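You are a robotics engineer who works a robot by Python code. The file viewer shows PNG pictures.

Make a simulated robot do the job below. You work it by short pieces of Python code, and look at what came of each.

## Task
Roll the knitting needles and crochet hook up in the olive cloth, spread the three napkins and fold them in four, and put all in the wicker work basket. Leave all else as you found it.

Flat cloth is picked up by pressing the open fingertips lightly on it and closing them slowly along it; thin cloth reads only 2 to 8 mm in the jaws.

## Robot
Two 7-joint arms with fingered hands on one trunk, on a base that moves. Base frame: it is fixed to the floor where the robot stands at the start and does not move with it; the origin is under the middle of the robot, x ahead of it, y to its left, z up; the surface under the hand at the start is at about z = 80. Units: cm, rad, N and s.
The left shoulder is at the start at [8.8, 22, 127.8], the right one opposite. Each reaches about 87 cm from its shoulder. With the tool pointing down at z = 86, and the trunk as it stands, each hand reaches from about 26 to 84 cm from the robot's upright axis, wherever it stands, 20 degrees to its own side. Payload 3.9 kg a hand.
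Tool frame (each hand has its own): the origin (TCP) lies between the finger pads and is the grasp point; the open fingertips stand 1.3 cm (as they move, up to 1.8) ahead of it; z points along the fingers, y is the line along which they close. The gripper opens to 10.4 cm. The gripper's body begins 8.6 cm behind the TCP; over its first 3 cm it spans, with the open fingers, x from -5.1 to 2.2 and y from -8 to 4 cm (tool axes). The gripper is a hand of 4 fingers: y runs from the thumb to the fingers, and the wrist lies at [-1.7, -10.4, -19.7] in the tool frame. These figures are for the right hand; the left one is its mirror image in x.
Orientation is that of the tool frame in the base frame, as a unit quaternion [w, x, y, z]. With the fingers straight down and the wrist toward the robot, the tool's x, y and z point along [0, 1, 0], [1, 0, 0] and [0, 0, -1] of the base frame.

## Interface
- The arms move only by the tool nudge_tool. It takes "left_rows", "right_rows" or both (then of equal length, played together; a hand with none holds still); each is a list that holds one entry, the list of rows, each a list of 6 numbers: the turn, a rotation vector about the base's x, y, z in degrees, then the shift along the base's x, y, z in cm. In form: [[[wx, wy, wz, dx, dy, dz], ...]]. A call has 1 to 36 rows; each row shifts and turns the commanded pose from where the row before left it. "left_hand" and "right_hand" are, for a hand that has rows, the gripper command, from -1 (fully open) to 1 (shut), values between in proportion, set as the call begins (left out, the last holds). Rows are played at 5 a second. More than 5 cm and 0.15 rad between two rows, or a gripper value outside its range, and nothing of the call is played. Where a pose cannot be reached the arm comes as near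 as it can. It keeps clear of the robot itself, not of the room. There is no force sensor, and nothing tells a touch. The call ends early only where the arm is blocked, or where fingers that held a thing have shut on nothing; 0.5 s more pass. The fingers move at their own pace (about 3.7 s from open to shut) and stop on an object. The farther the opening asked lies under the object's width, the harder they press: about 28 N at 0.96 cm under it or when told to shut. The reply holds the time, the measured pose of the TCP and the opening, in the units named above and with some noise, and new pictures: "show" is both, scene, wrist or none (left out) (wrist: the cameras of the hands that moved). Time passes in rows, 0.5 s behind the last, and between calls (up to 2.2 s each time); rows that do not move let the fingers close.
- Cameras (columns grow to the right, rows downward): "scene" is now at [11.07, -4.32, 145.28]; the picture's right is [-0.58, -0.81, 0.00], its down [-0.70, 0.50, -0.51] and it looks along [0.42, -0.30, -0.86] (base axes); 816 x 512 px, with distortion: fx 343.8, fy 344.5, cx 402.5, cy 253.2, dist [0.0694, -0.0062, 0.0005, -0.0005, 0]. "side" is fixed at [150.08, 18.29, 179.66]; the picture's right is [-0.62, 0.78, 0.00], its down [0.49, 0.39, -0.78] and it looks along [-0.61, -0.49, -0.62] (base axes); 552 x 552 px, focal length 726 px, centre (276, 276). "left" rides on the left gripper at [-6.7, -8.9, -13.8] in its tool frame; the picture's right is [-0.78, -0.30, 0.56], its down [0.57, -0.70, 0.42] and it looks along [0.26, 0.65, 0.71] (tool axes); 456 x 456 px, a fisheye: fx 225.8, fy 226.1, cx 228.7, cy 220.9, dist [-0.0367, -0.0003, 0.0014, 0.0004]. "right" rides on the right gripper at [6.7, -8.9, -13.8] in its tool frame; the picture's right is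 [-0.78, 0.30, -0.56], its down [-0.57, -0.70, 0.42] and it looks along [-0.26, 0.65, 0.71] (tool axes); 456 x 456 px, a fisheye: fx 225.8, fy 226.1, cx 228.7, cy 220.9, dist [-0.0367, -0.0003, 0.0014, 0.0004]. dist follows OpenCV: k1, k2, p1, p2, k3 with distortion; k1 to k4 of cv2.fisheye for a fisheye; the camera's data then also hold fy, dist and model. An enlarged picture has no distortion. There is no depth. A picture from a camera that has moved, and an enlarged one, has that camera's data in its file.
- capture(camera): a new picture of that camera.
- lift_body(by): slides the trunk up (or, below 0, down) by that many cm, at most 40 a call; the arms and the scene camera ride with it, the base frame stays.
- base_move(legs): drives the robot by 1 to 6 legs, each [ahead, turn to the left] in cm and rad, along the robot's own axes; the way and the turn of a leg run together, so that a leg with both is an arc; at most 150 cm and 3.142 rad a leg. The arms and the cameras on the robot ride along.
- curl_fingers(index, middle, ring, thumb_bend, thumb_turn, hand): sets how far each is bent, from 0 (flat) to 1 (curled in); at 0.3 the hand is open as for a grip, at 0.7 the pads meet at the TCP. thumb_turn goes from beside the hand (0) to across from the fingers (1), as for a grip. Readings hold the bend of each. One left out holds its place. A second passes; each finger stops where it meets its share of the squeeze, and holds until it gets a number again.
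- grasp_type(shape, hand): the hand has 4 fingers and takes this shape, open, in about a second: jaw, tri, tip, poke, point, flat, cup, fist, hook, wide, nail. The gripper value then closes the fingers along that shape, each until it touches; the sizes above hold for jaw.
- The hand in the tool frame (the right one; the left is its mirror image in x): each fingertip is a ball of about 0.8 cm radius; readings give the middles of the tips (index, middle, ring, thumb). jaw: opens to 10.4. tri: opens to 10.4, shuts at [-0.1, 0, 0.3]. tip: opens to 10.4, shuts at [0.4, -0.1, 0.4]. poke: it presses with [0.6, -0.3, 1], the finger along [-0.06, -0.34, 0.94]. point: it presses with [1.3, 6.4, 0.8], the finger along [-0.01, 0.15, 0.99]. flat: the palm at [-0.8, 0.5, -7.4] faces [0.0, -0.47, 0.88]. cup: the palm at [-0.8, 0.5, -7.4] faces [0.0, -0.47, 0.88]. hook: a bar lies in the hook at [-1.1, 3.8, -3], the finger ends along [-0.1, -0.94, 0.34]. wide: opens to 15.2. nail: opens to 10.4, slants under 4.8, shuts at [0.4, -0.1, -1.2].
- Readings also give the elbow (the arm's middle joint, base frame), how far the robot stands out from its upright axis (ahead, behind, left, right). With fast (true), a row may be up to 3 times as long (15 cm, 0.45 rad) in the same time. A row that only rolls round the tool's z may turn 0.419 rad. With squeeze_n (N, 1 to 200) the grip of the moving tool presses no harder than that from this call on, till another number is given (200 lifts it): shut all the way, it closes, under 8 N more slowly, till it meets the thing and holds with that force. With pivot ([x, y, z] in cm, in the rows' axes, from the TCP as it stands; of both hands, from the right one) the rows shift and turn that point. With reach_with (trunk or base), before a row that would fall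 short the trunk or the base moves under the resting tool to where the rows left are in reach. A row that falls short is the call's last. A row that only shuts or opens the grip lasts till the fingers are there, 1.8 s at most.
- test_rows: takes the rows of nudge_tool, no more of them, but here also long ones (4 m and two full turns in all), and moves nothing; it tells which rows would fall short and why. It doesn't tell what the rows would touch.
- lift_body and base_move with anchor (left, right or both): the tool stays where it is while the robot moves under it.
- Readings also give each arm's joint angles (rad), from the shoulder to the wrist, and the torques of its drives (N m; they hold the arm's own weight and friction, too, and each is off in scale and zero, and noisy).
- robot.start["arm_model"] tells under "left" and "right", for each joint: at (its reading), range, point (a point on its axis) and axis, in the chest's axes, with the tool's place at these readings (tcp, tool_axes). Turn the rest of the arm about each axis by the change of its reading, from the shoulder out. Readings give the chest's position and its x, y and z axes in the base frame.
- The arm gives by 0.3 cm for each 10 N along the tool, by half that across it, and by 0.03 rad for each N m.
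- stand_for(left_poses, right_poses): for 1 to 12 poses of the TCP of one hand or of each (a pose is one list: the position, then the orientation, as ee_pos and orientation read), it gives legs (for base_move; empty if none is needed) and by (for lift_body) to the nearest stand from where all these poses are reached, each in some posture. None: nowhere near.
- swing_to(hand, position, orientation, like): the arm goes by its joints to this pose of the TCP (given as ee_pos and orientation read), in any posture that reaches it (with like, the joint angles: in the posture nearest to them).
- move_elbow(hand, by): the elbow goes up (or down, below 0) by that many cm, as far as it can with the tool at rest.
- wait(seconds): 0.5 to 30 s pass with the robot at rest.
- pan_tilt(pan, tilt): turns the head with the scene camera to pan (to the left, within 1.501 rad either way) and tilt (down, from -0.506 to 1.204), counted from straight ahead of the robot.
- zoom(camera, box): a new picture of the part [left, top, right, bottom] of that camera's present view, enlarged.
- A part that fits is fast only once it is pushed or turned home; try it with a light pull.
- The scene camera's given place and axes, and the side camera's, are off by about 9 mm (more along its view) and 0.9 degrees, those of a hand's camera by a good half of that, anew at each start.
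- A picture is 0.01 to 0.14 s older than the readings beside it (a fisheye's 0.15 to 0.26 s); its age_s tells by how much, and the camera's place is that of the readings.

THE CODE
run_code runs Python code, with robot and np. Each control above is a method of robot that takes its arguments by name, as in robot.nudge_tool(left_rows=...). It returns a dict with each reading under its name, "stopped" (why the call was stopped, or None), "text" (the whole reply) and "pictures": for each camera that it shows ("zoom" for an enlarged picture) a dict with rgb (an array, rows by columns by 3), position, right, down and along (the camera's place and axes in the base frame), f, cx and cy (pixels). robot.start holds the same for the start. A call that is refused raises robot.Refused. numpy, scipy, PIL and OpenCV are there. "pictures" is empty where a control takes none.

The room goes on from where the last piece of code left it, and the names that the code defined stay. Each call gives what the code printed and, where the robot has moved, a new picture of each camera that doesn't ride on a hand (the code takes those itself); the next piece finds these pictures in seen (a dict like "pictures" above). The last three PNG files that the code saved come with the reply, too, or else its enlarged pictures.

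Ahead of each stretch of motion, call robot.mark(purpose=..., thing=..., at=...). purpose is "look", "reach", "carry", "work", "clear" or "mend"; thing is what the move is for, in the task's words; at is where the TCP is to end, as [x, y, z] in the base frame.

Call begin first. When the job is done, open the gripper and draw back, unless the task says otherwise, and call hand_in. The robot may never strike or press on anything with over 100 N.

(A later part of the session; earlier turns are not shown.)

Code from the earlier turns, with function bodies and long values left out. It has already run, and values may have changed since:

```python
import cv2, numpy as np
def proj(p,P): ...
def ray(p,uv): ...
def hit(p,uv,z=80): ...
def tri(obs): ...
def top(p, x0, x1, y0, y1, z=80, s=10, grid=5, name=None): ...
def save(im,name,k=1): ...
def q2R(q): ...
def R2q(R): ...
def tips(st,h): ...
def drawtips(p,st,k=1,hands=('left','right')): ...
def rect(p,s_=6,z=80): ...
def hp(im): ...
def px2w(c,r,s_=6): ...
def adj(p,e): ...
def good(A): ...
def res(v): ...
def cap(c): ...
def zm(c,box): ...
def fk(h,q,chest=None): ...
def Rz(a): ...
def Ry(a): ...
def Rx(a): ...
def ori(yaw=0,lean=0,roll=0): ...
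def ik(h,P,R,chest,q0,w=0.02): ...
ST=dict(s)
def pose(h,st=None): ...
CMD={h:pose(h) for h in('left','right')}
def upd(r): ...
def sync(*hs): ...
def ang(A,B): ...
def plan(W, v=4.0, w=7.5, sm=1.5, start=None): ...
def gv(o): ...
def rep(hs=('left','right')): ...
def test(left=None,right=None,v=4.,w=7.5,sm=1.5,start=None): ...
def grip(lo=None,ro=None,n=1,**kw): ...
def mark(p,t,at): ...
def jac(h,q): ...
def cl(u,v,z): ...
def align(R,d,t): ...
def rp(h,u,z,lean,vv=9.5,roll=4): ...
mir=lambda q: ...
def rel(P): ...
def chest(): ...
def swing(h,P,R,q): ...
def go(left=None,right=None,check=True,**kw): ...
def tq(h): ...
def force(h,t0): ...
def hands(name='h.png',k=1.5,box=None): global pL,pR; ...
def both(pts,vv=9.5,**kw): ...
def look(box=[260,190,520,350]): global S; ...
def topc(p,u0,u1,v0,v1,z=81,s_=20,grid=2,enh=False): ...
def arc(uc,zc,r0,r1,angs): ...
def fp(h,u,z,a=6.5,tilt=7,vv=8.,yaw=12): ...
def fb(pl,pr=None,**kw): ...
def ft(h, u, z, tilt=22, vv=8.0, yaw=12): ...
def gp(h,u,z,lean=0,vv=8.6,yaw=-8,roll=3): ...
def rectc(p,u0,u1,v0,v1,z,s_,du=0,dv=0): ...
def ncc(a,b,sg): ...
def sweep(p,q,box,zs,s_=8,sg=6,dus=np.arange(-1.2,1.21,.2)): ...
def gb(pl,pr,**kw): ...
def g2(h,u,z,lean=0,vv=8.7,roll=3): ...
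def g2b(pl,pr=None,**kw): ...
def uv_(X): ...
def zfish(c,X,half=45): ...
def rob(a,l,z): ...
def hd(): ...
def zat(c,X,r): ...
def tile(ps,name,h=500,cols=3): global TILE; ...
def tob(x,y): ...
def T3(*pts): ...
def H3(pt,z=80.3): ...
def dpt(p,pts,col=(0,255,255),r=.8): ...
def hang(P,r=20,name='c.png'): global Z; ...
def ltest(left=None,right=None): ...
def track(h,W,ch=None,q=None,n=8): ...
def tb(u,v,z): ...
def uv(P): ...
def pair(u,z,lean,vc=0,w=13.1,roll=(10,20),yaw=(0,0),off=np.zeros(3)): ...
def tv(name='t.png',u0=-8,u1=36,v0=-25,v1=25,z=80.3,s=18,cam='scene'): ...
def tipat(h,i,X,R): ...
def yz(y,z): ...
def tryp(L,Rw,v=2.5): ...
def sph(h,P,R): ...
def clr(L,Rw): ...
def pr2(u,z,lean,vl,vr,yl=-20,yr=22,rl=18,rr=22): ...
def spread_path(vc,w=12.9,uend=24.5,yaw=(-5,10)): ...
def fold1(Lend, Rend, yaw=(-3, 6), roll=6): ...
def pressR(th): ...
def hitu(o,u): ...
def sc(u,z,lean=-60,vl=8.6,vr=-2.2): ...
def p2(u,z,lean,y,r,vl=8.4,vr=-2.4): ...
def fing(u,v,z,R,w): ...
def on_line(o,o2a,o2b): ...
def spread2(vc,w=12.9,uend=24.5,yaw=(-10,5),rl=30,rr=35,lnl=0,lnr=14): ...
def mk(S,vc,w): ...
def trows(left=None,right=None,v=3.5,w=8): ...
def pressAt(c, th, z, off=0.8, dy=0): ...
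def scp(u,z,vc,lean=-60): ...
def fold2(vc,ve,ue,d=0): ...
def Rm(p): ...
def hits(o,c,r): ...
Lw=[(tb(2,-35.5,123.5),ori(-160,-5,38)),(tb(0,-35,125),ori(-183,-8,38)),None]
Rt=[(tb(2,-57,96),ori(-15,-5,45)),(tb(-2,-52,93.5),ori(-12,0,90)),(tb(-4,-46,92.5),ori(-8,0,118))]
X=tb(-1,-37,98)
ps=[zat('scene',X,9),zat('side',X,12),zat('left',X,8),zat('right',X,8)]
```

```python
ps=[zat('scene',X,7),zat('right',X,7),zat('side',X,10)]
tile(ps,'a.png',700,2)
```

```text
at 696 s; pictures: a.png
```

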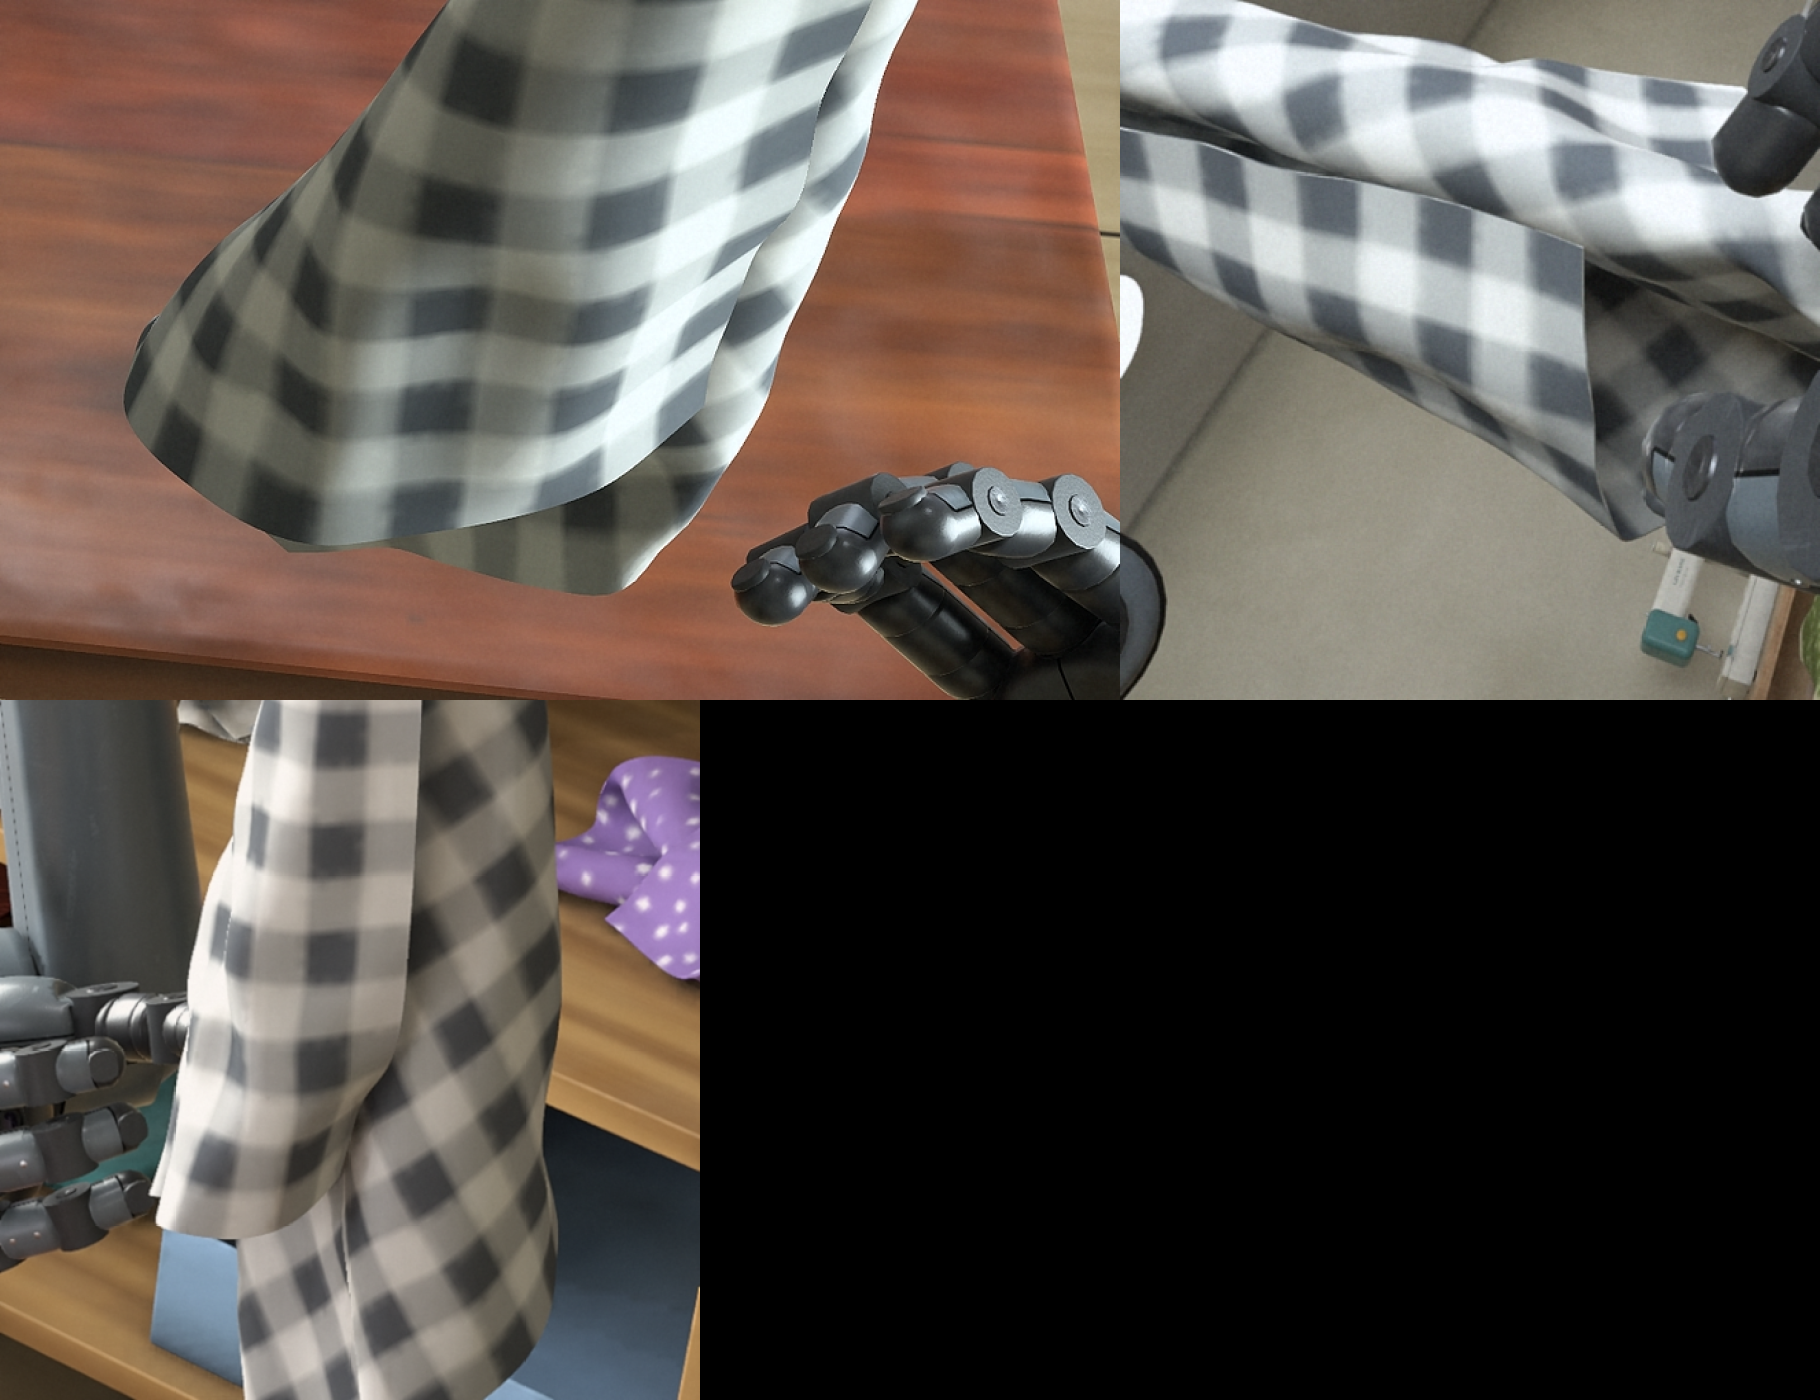

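```python
for nm,a in [('tip',((704,405),(1583,247))),('sq1',((675,415),(1553,272))),('sq2',((580,480),(1558,385))),('sq3',((425,525),(1575,485))),('v2',((705,300),(1442,230))),('v3',((765,215),(1328,205))),('tubeA',((760,315),(1588,170))),('tubeB',((690,445),(1745,265))),('tubeC',((825,195),(1440,95)))]:
    X_,e=T3(*a);print(nm,uv(X_),e)
print([np.round(uv(t),1) for t in tips(ST,'right')])
```

```text
tip [ -0.93 -40.27  96.49] [0.05, 0.05]
sq1 [ -1.39 -39.54  96.92] [0.15, 0.15]
sq2 [ -2.79 -37.71  96.19] [0.06, 0.06]
sq3 [ -3.65 -34.8   95.36] [0.13, 0.13]
v2 [ -0.77 -38.86  99.94] [0.08, 0.08]
v3 [ -0.86 -38.66 102.79] [0.28, 0.28]
tubeA [  0.66 -41.07  97.18] [0.24, 0.24]
tubeB [ -0.31 -41.1   93.31] [0.21, 0.21]
tubeC [  1.23 -40.92 100.92] [0.12, 0.12]
[array([ -1.6, -46.2,  93.5]), array([ -1.5, -45.3,  91.6]), array([ -1.5, -44.6,  89.6]), array([ -6.5, -45.8,  92.6])]
at 696 s; pictures: none, as the robot has not moved
```

```python
def idx(u,v,z,R): return tb(u,v,z)-R@np.array(ST['right_fingertips'][0])
Re=ori(-6.6-15,0,128)
Rt=[(idx(-2.6,-40,92.3,Re),Re),(idx(-1.9,-35.7,93.2,Re),Re),(idx(-1.9,-35.7,96.4,Re),Re)]
for P,R in Rt:
    print(uv(P),[np.round(uv(P+R@np.array(t)),1) for t in ST['right_fingertips']],'knuckle',np.round(uv(P+R@np.array([-5.1,4.5,-9])),1))
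print(trows(right=Rt));track('right',Rt)
```

```text
[ -4.93 -39.11  91.32] [array([ -2.6, -40. ,  92.3]), array([ -2.2, -38.8,  90.6]), array([ -2. , -37.9,  88.8]), array([ -7.3, -38.3,  91.5])] knuckle [ -1.6 -44.1  81.8]
[ -4.23 -34.81  92.22] [array([ -1.9, -35.7,  93.2]), array([ -1.5, -34.5,  91.5]), array([ -1.3, -33.6,  89.7]), array([ -6.6, -34. ,  92.4])] knuckle [ -0.9 -39.8  82.7]
[ -4.23 -34.81  95.42] [array([ -1.9, -35.7,  96.4]), array([ -1.5, -34.5,  94.7]), array([ -1.3, -33.6,  92.9]), array([ -6.6, -34. ,  95.6])] knuckle [ -0.9 -39.8  85.9]
every row is in reach
r
[ 0.53  0.95 -1.91  1.61  1.28  1.75  1.5 ] 0.0
[ 0.55  0.9  -1.89  1.67  1.3   1.69  1.41] 0.0
[ 0.59  0.99 -1.89  1.81  1.3   1.66  1.37] 0.0
at 696 s; pictures: scene, side
```

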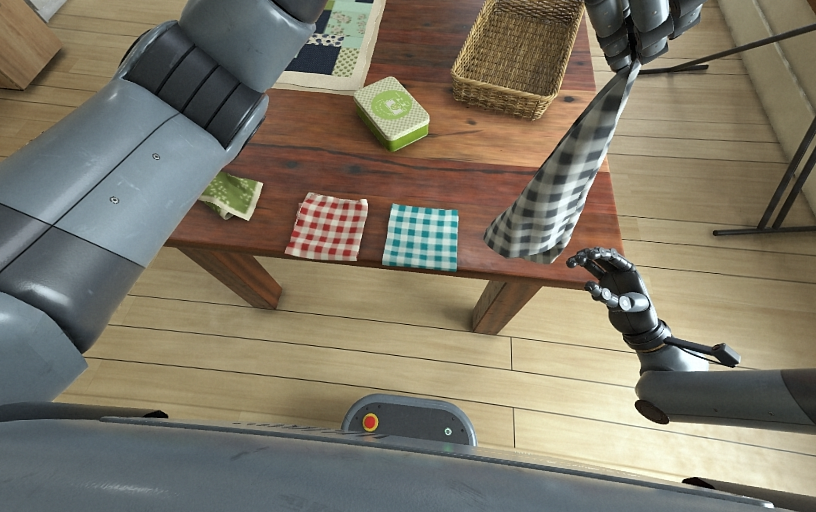

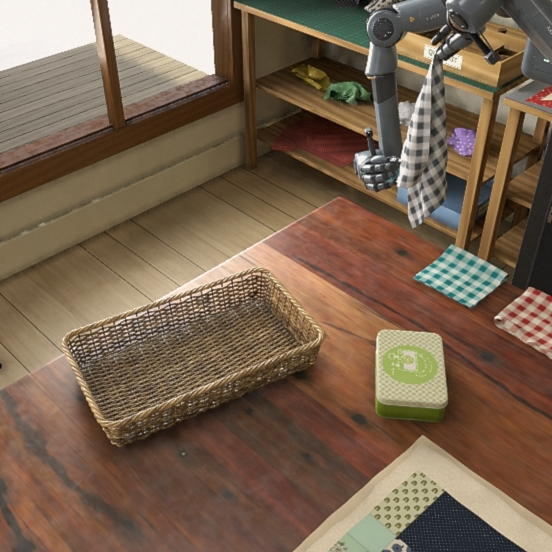

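```python
Rt[0]=(idx(-3.6,-41,92.6,Re),Re);Rt.insert(1,(idx(-3.2,-36.5,92.8,Re),Re))
mark('reach','grey napkin second corner',Rt[-1][0])
go(right=Rt,v=[2.2,2.2,1.3,1.2],w=6,post=1)
```

```text
right [ 17.1  -42.15  95.42] err [ 0.   -0.06 -0.  ] 0.5 gap 3.27 lowtip 92.07 q [ 0.58  0.99 -1.89  1.81  1.3   1.66  1.38] elb [ -4.1  -68.7  112.21]
at 699 s; pictures: scene, side
```

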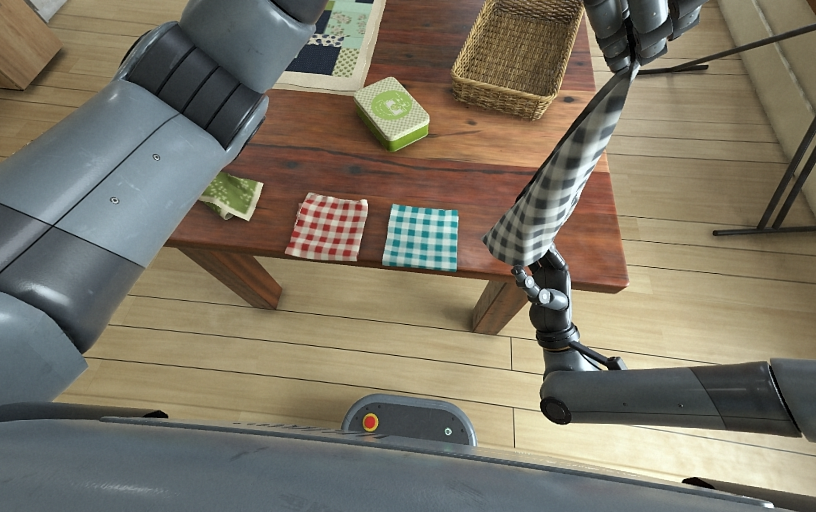

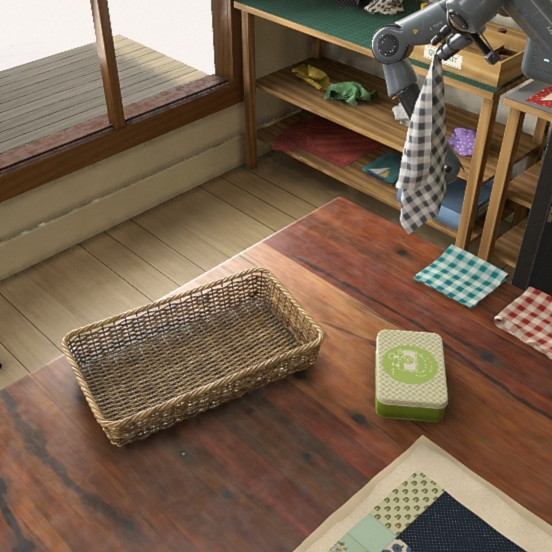

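```python
X=tb(-2,-37,96)
ps=[zat('scene',X,7),zat('right',X,7),zat('side',X,10),zat('left',X,8)]
tile(ps,'a.png',650,2)
```

```text
at 701 s; pictures: a.png
```

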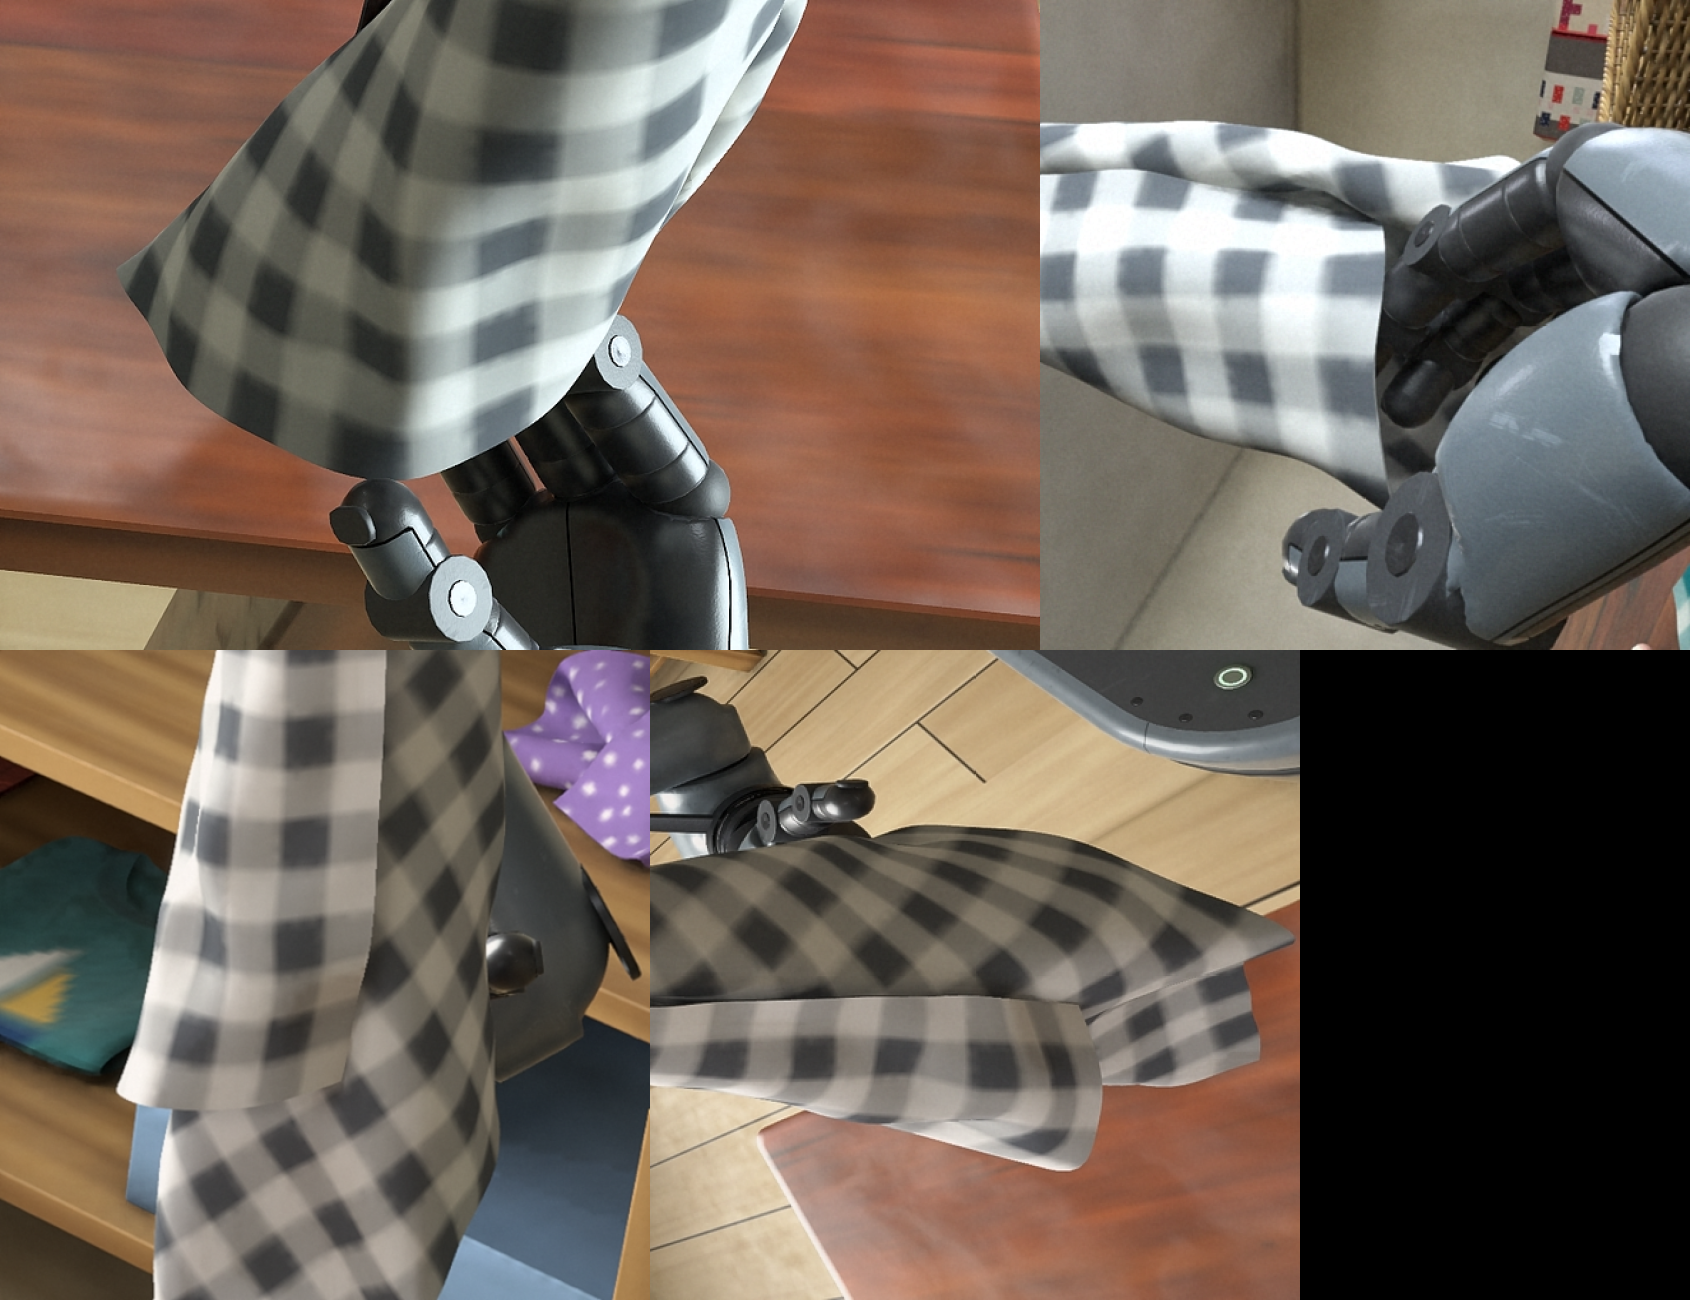

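```python
Re2=ori(-6.6-5,0,128)
Rt=[(idx(-2.3,-35.9,97.0,Re),Re),(idx(-7,-36.6,97.2,Re2),Re2)]
mark('work','grey napkin second corner',Rt[-1][0])
go(right=Rt,v=1.2,w=5,post=1)
```

```text
right [ 11.74 -42.82  96.19] err [-0.02 -0.02 -0.03] 0.3 gap 3.27 lowtip 92.84 q [ 0.6   1.09 -2.01  1.86  1.12  1.68  1.45] elb [ -5.3  -70.3  114.11]
at 703 s; pictures: scene, side
```

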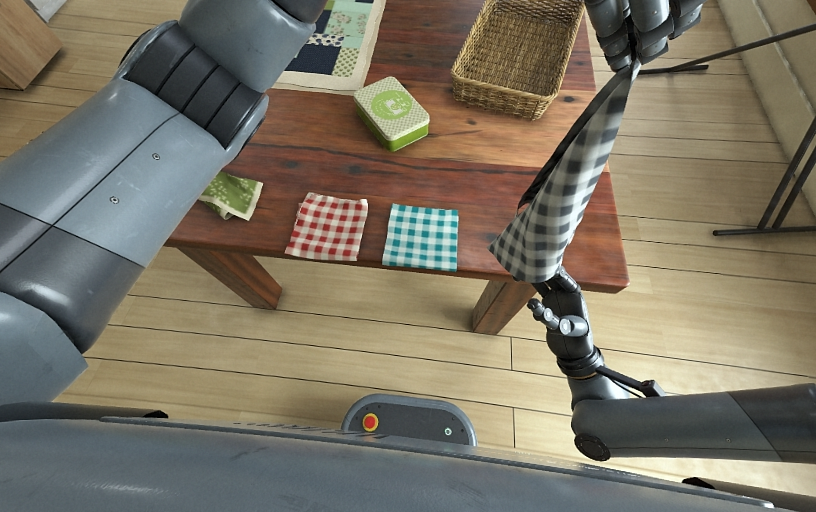

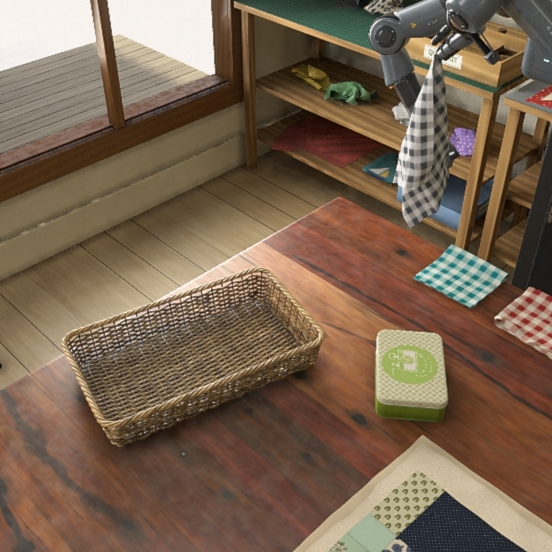

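```python
X=tb(-6,-38,97)
ps=[zat('scene',X,7),zat('right',X,6),zat('side',X,10),zat('left',X,8)]
tile(ps,'a.png',650,2)
```

```text
at 704 s; pictures: a.png
```

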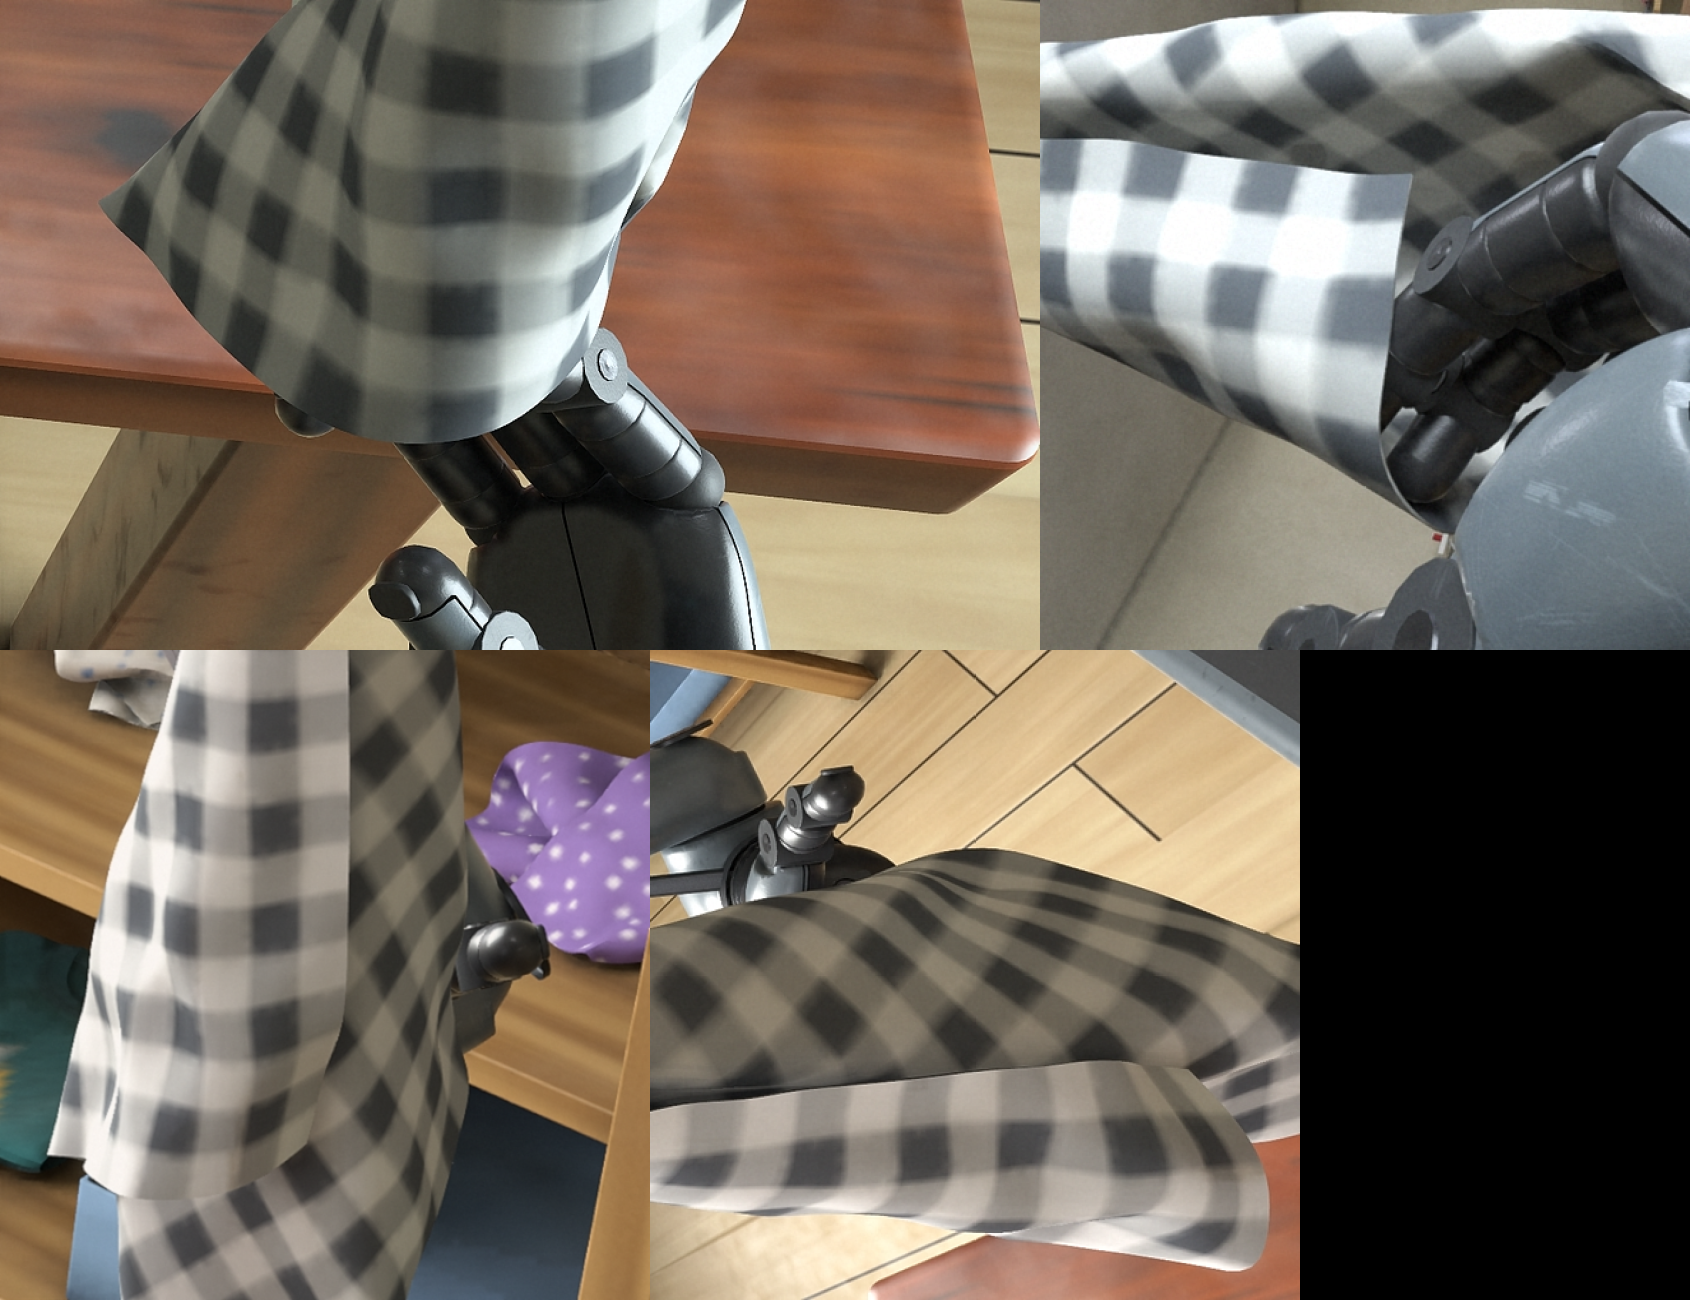

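```python
Ra=ori(-6.6+20,0,124);Rb=ori(-6.6+42,0,116)
Rt=[(idx(-6.4,-36.4,97.1,Ra),Ra),(idx(-5.8,-36.5,97.3,Rb),Rb),(idx(-5.2,-37.6,99.0,Rb),Rb)]
for P,R in Rt: print(uv(P),'pip',np.round(uv(P+R@np.array([1.2,5.0,-3.5])),1),'wrist',np.round(uv(P+R@np.array([-1.7,-10.4,-19.7])),1))
print(trows(right=Rt));track('right',Rt)
go(right=Rt,v=1.2,w=6,post=1)
```

```text
[ -8.79 -37.07  96.11] pip [ -2.9 -38.7  95.1] wrist [-13.3 -55.1  83.7]
[ -7.68 -38.12  96.29] pip [ -1.5 -37.5  95.8] wrist [ -4.  -57.7  86.1]
[ -7.08 -39.22  97.99] pip [ -0.9 -38.6  97.5] wrist [ -3.4 -58.8  87.8]
every row is in reach
r
[ 0.77  1.1  -2.12  1.68  0.87  1.63  1.79] 0.0
[ 0.93  1.04 -2.21  1.46  0.62  1.69  2.01] 0.0
[ 0.97  1.09 -2.21  1.49  0.61  1.7   2.04] 0.0
right [ 13.74 -46.26  97.98] err [-0.02 -0.11 -0.01] 0.4 gap 3.27 lowtip 94.29 q [ 0.87  1.12 -2.07  1.48  0.54  1.67  2.09] elb [ -0.8  -70.29 118.71]
at 708 s; pictures: scene, side
```

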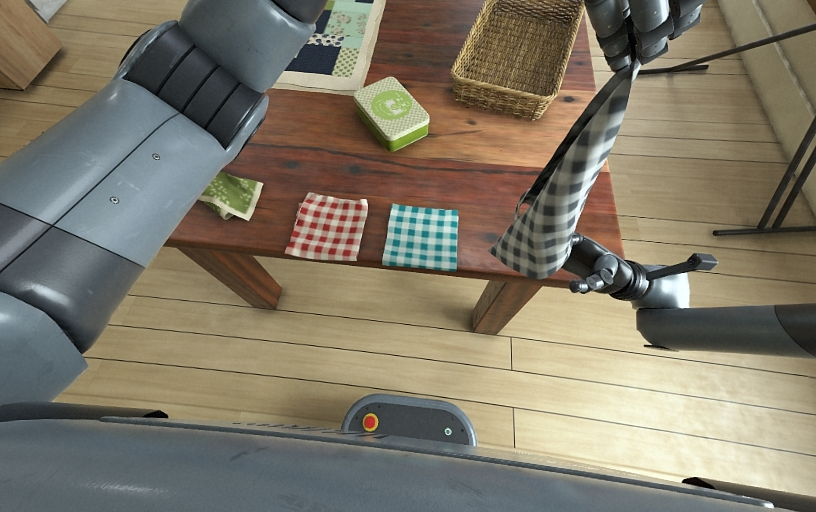

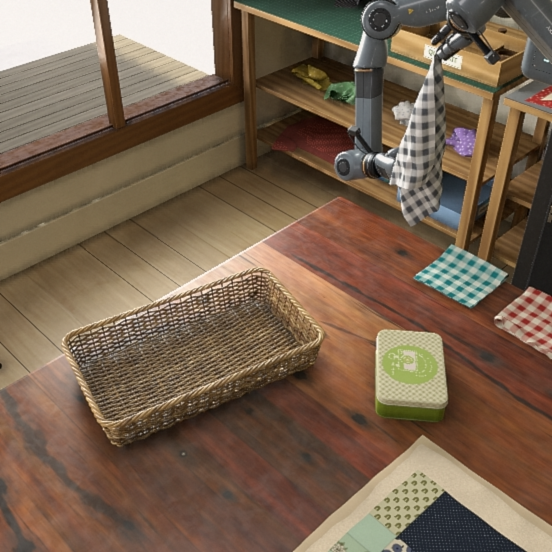

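```python
X=tb(-5,-39,97.5)
ps=[zat('scene',X,7),zat('right',X,6),zat('side',X,10),zat('left',X,8)]
tile(ps,'a.png',650,2)
```

```text
at 708 s; pictures: a.png
```

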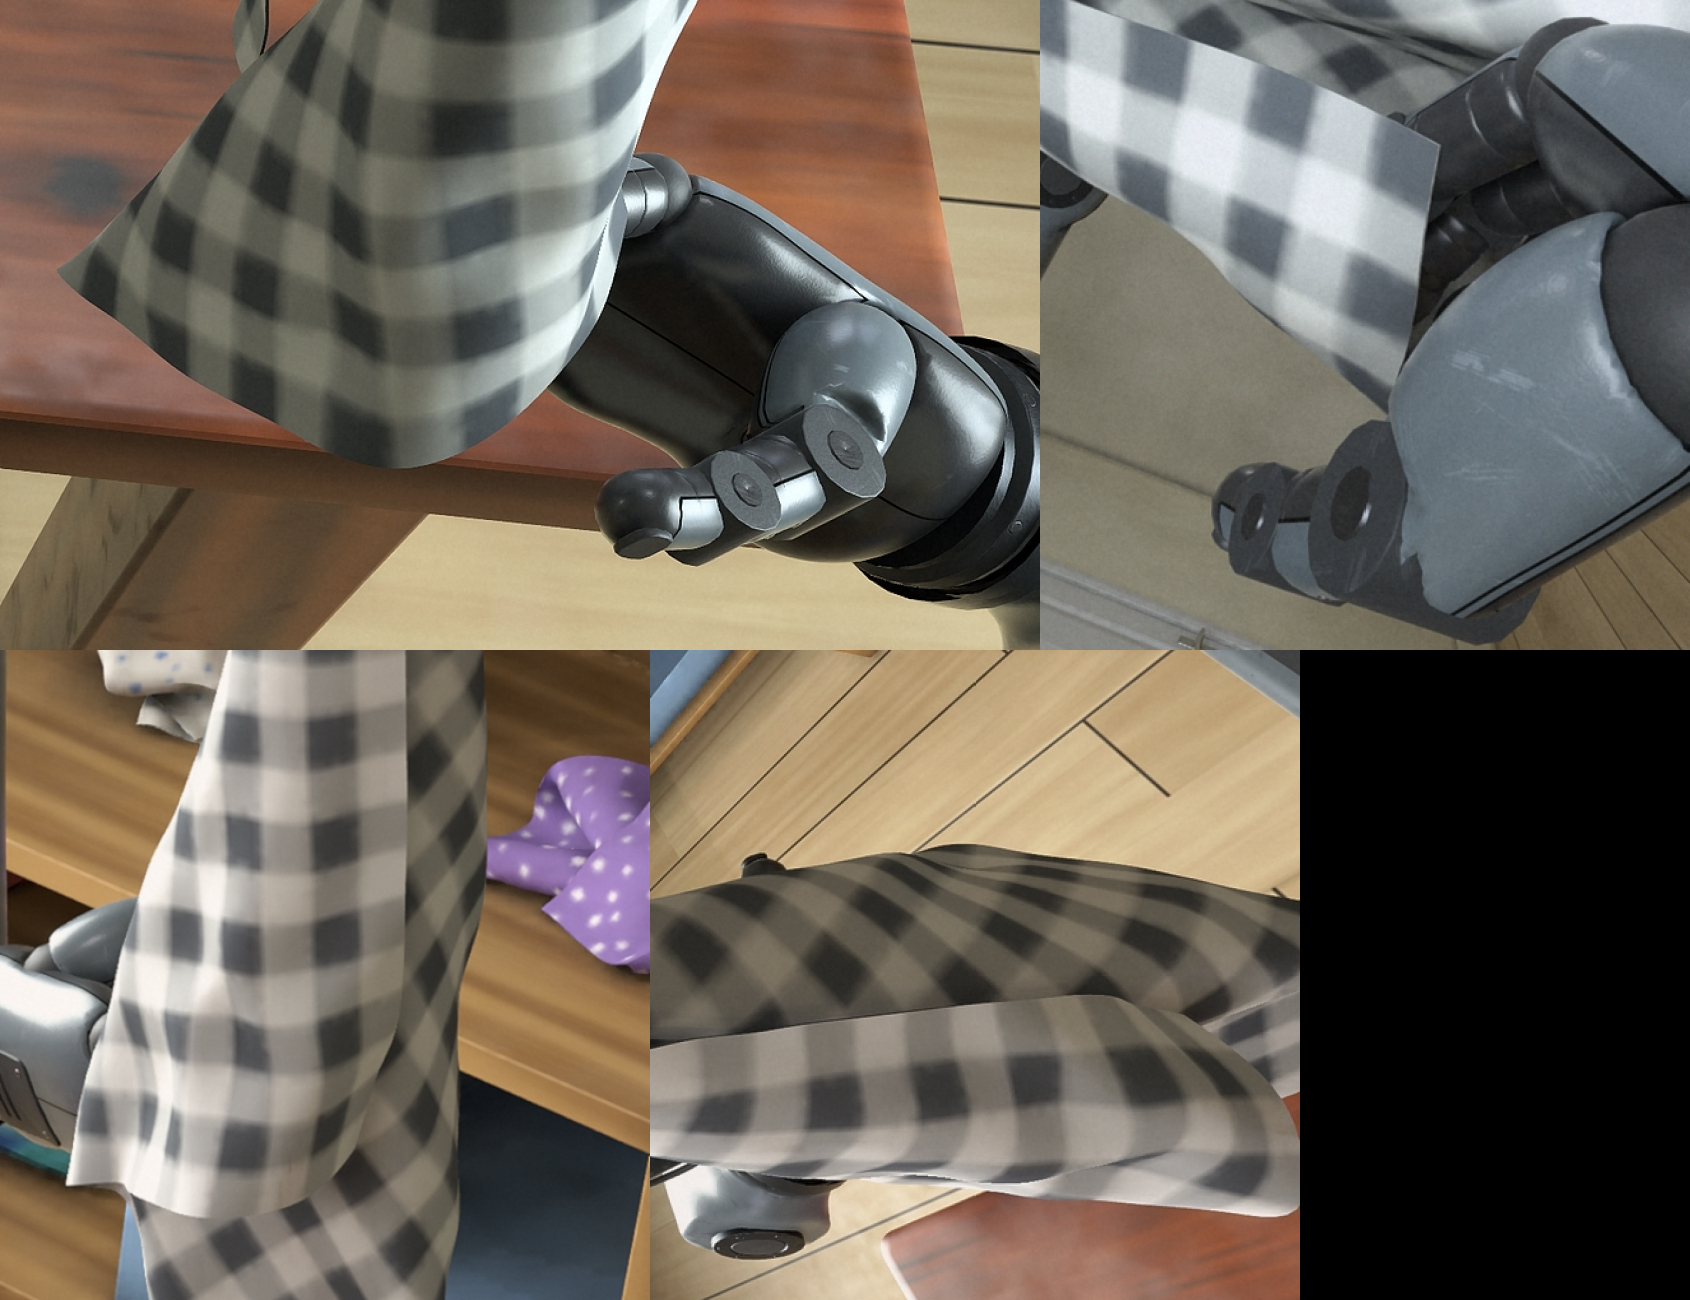

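```python
P,R=pose('right')
for nm,a in [('tip',((627,215),(1440,146))),('sq2',((560,345),(1385,300))),('v2',((630,140),(1280,112))),('b2',((578,345),(1416,320)))]:
    X_,e=T3(*a);print(nm,uv(X_),e,'tool',R.T@(X_-P))
print([np.round(uv(t),1) for t in tips(ST,'right')])
```

```text
tip [ -1.61 -41.57  97.01] [0.03, 0.03] tool [ 1.47  2.59 -5.21]
sq2 [ -4.79 -39.85  96.83] [0.21, 0.21] tool [-0.2   1.36 -2.23]
v2 [ -1.74 -40.28 100.16] [0.07, 0.07] tool [ 3.83  3.37 -2.87]
b2 [ -4.71 -40.47  96.28] [0.01, 0.01] tool [-0.46  1.01 -2.93]
[array([ -5.2, -37.7,  99. ]), array([ -5.8, -37. ,  97.1]), array([ -6.1, -36.6,  95.1]), array([ -9.1, -40.8,  98.1])]
at 708 s; pictures: none, as the robot has not moved
```

```python
Rc=ori(-6.6+45,0,100)
Pm=tb(-3.0,-40.5,98.4)-Rc@np.array([0,2.45,.4])
print(uv(Pm),trows(right=[(Pm,Rc)]))
go(right=[(Pm,Rc)],v=.9,w=4,post=1)
```

```text
[ -4.45 -42.51  98.33] every row is in reach
r
right [ 15.97 -49.88  98.33] err [-0.02 -0.16 -0.  ] 0.4 gap 3.27 lowtip 94.37 q [ 0.97  1.2  -2.08  1.38  0.4   1.63  2.09] elb [ -0.52 -71.02 121.69]
at 710 s; pictures: scene, side
```

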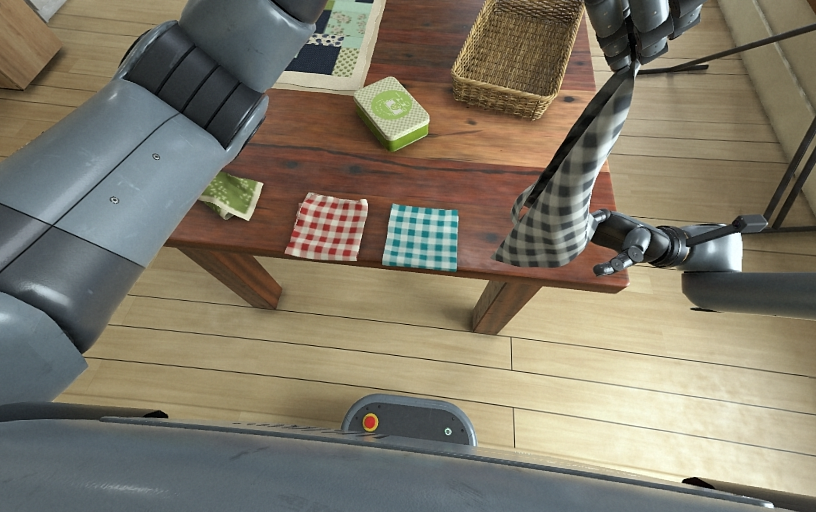

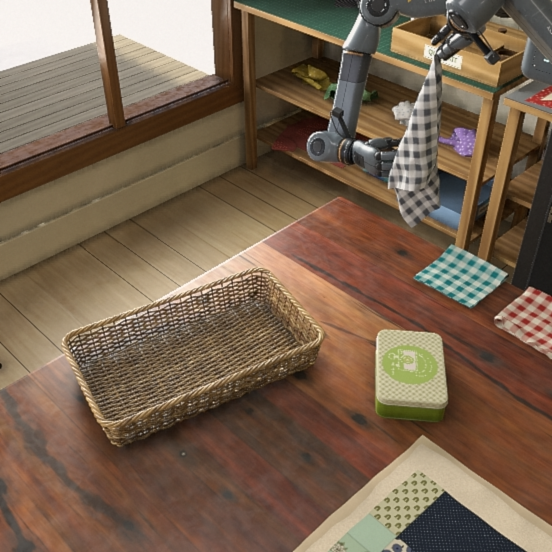

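```python
X=tb(-3.5,-41,97.5)
ps=[zat('scene',X,6),zat('right',X,5)]
ps=[dpt(p,list(tips(ST,'right'))) for p in ps]
tile(ps,'a.png',650,2)
```

```text
at 710 s; pictures: a.png
```

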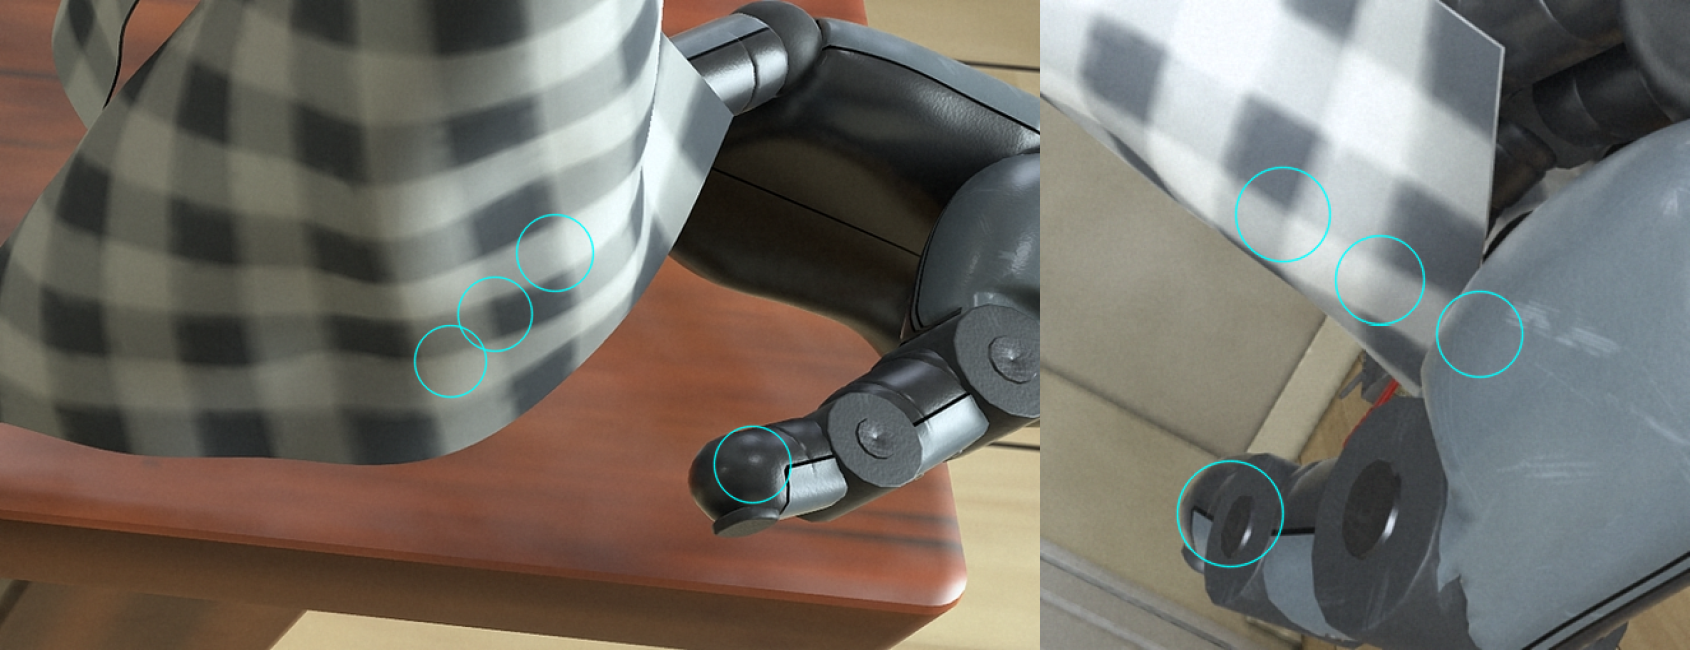

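```python
P,R=pose('right')
for nm,a in [('tip',((732,113),(1504,47))),('sq1',((705,125),(1465,70)))]:
    X_,e=T3(*a);print(nm,uv(X_),e,'tool',R.T@(X_-P))
P0,R0=CMD['right']
Pm=P0+R0@np.array([.8,1.0,-3.8])
go(right=[(Pm,R0)],v=1.3,post=2)
```

```text
tip [  1.02 -44.79  98.63] [0.01, 0.01] tool [ 1.24  2.36 -5.24]
sq1 [  0.57 -44.16  98.78] [0.01, 0.01] tool [ 1.24  2.49 -4.46]
right [ 19.16 -52.23  98.45] err [-0.02 -0.09 -0.01] 0.4 gap 3.27 lowtip 94.48 q [ 0.96  1.11 -2.06  1.18  0.44  1.73  2.15] elb [  0.9  -69.8  120.21]
at 712 s; pictures: scene, side
```

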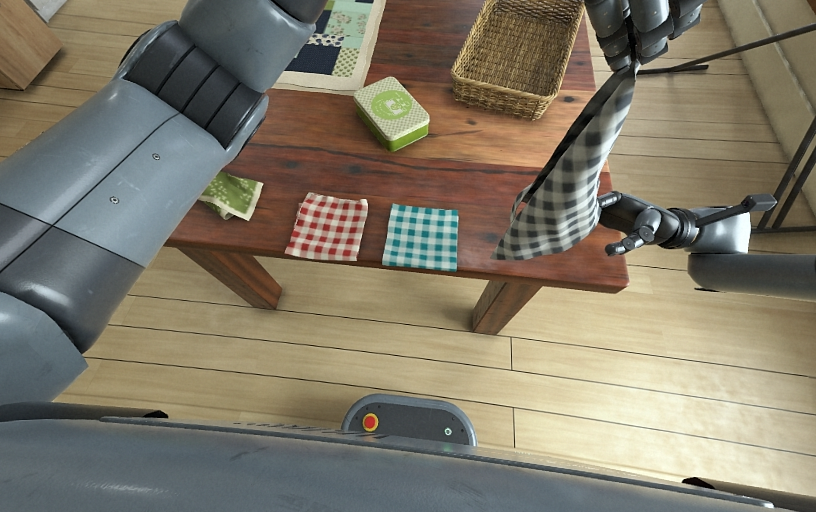

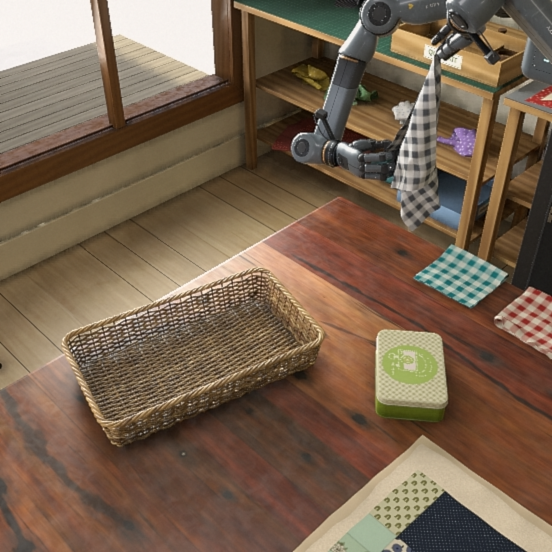

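```python
X=pose('right')[0]+pose('right')[1]@np.array([1,2,-1.5])
ps=[zat('scene',X,6),zat('right',X,5),zat('side',X,8)]
ps=[dpt(p,list(tips(ST,'right'))) for p in ps]
tile(ps,'a.png',650,2)
```

```text
at 713 s; pictures: a.png
```

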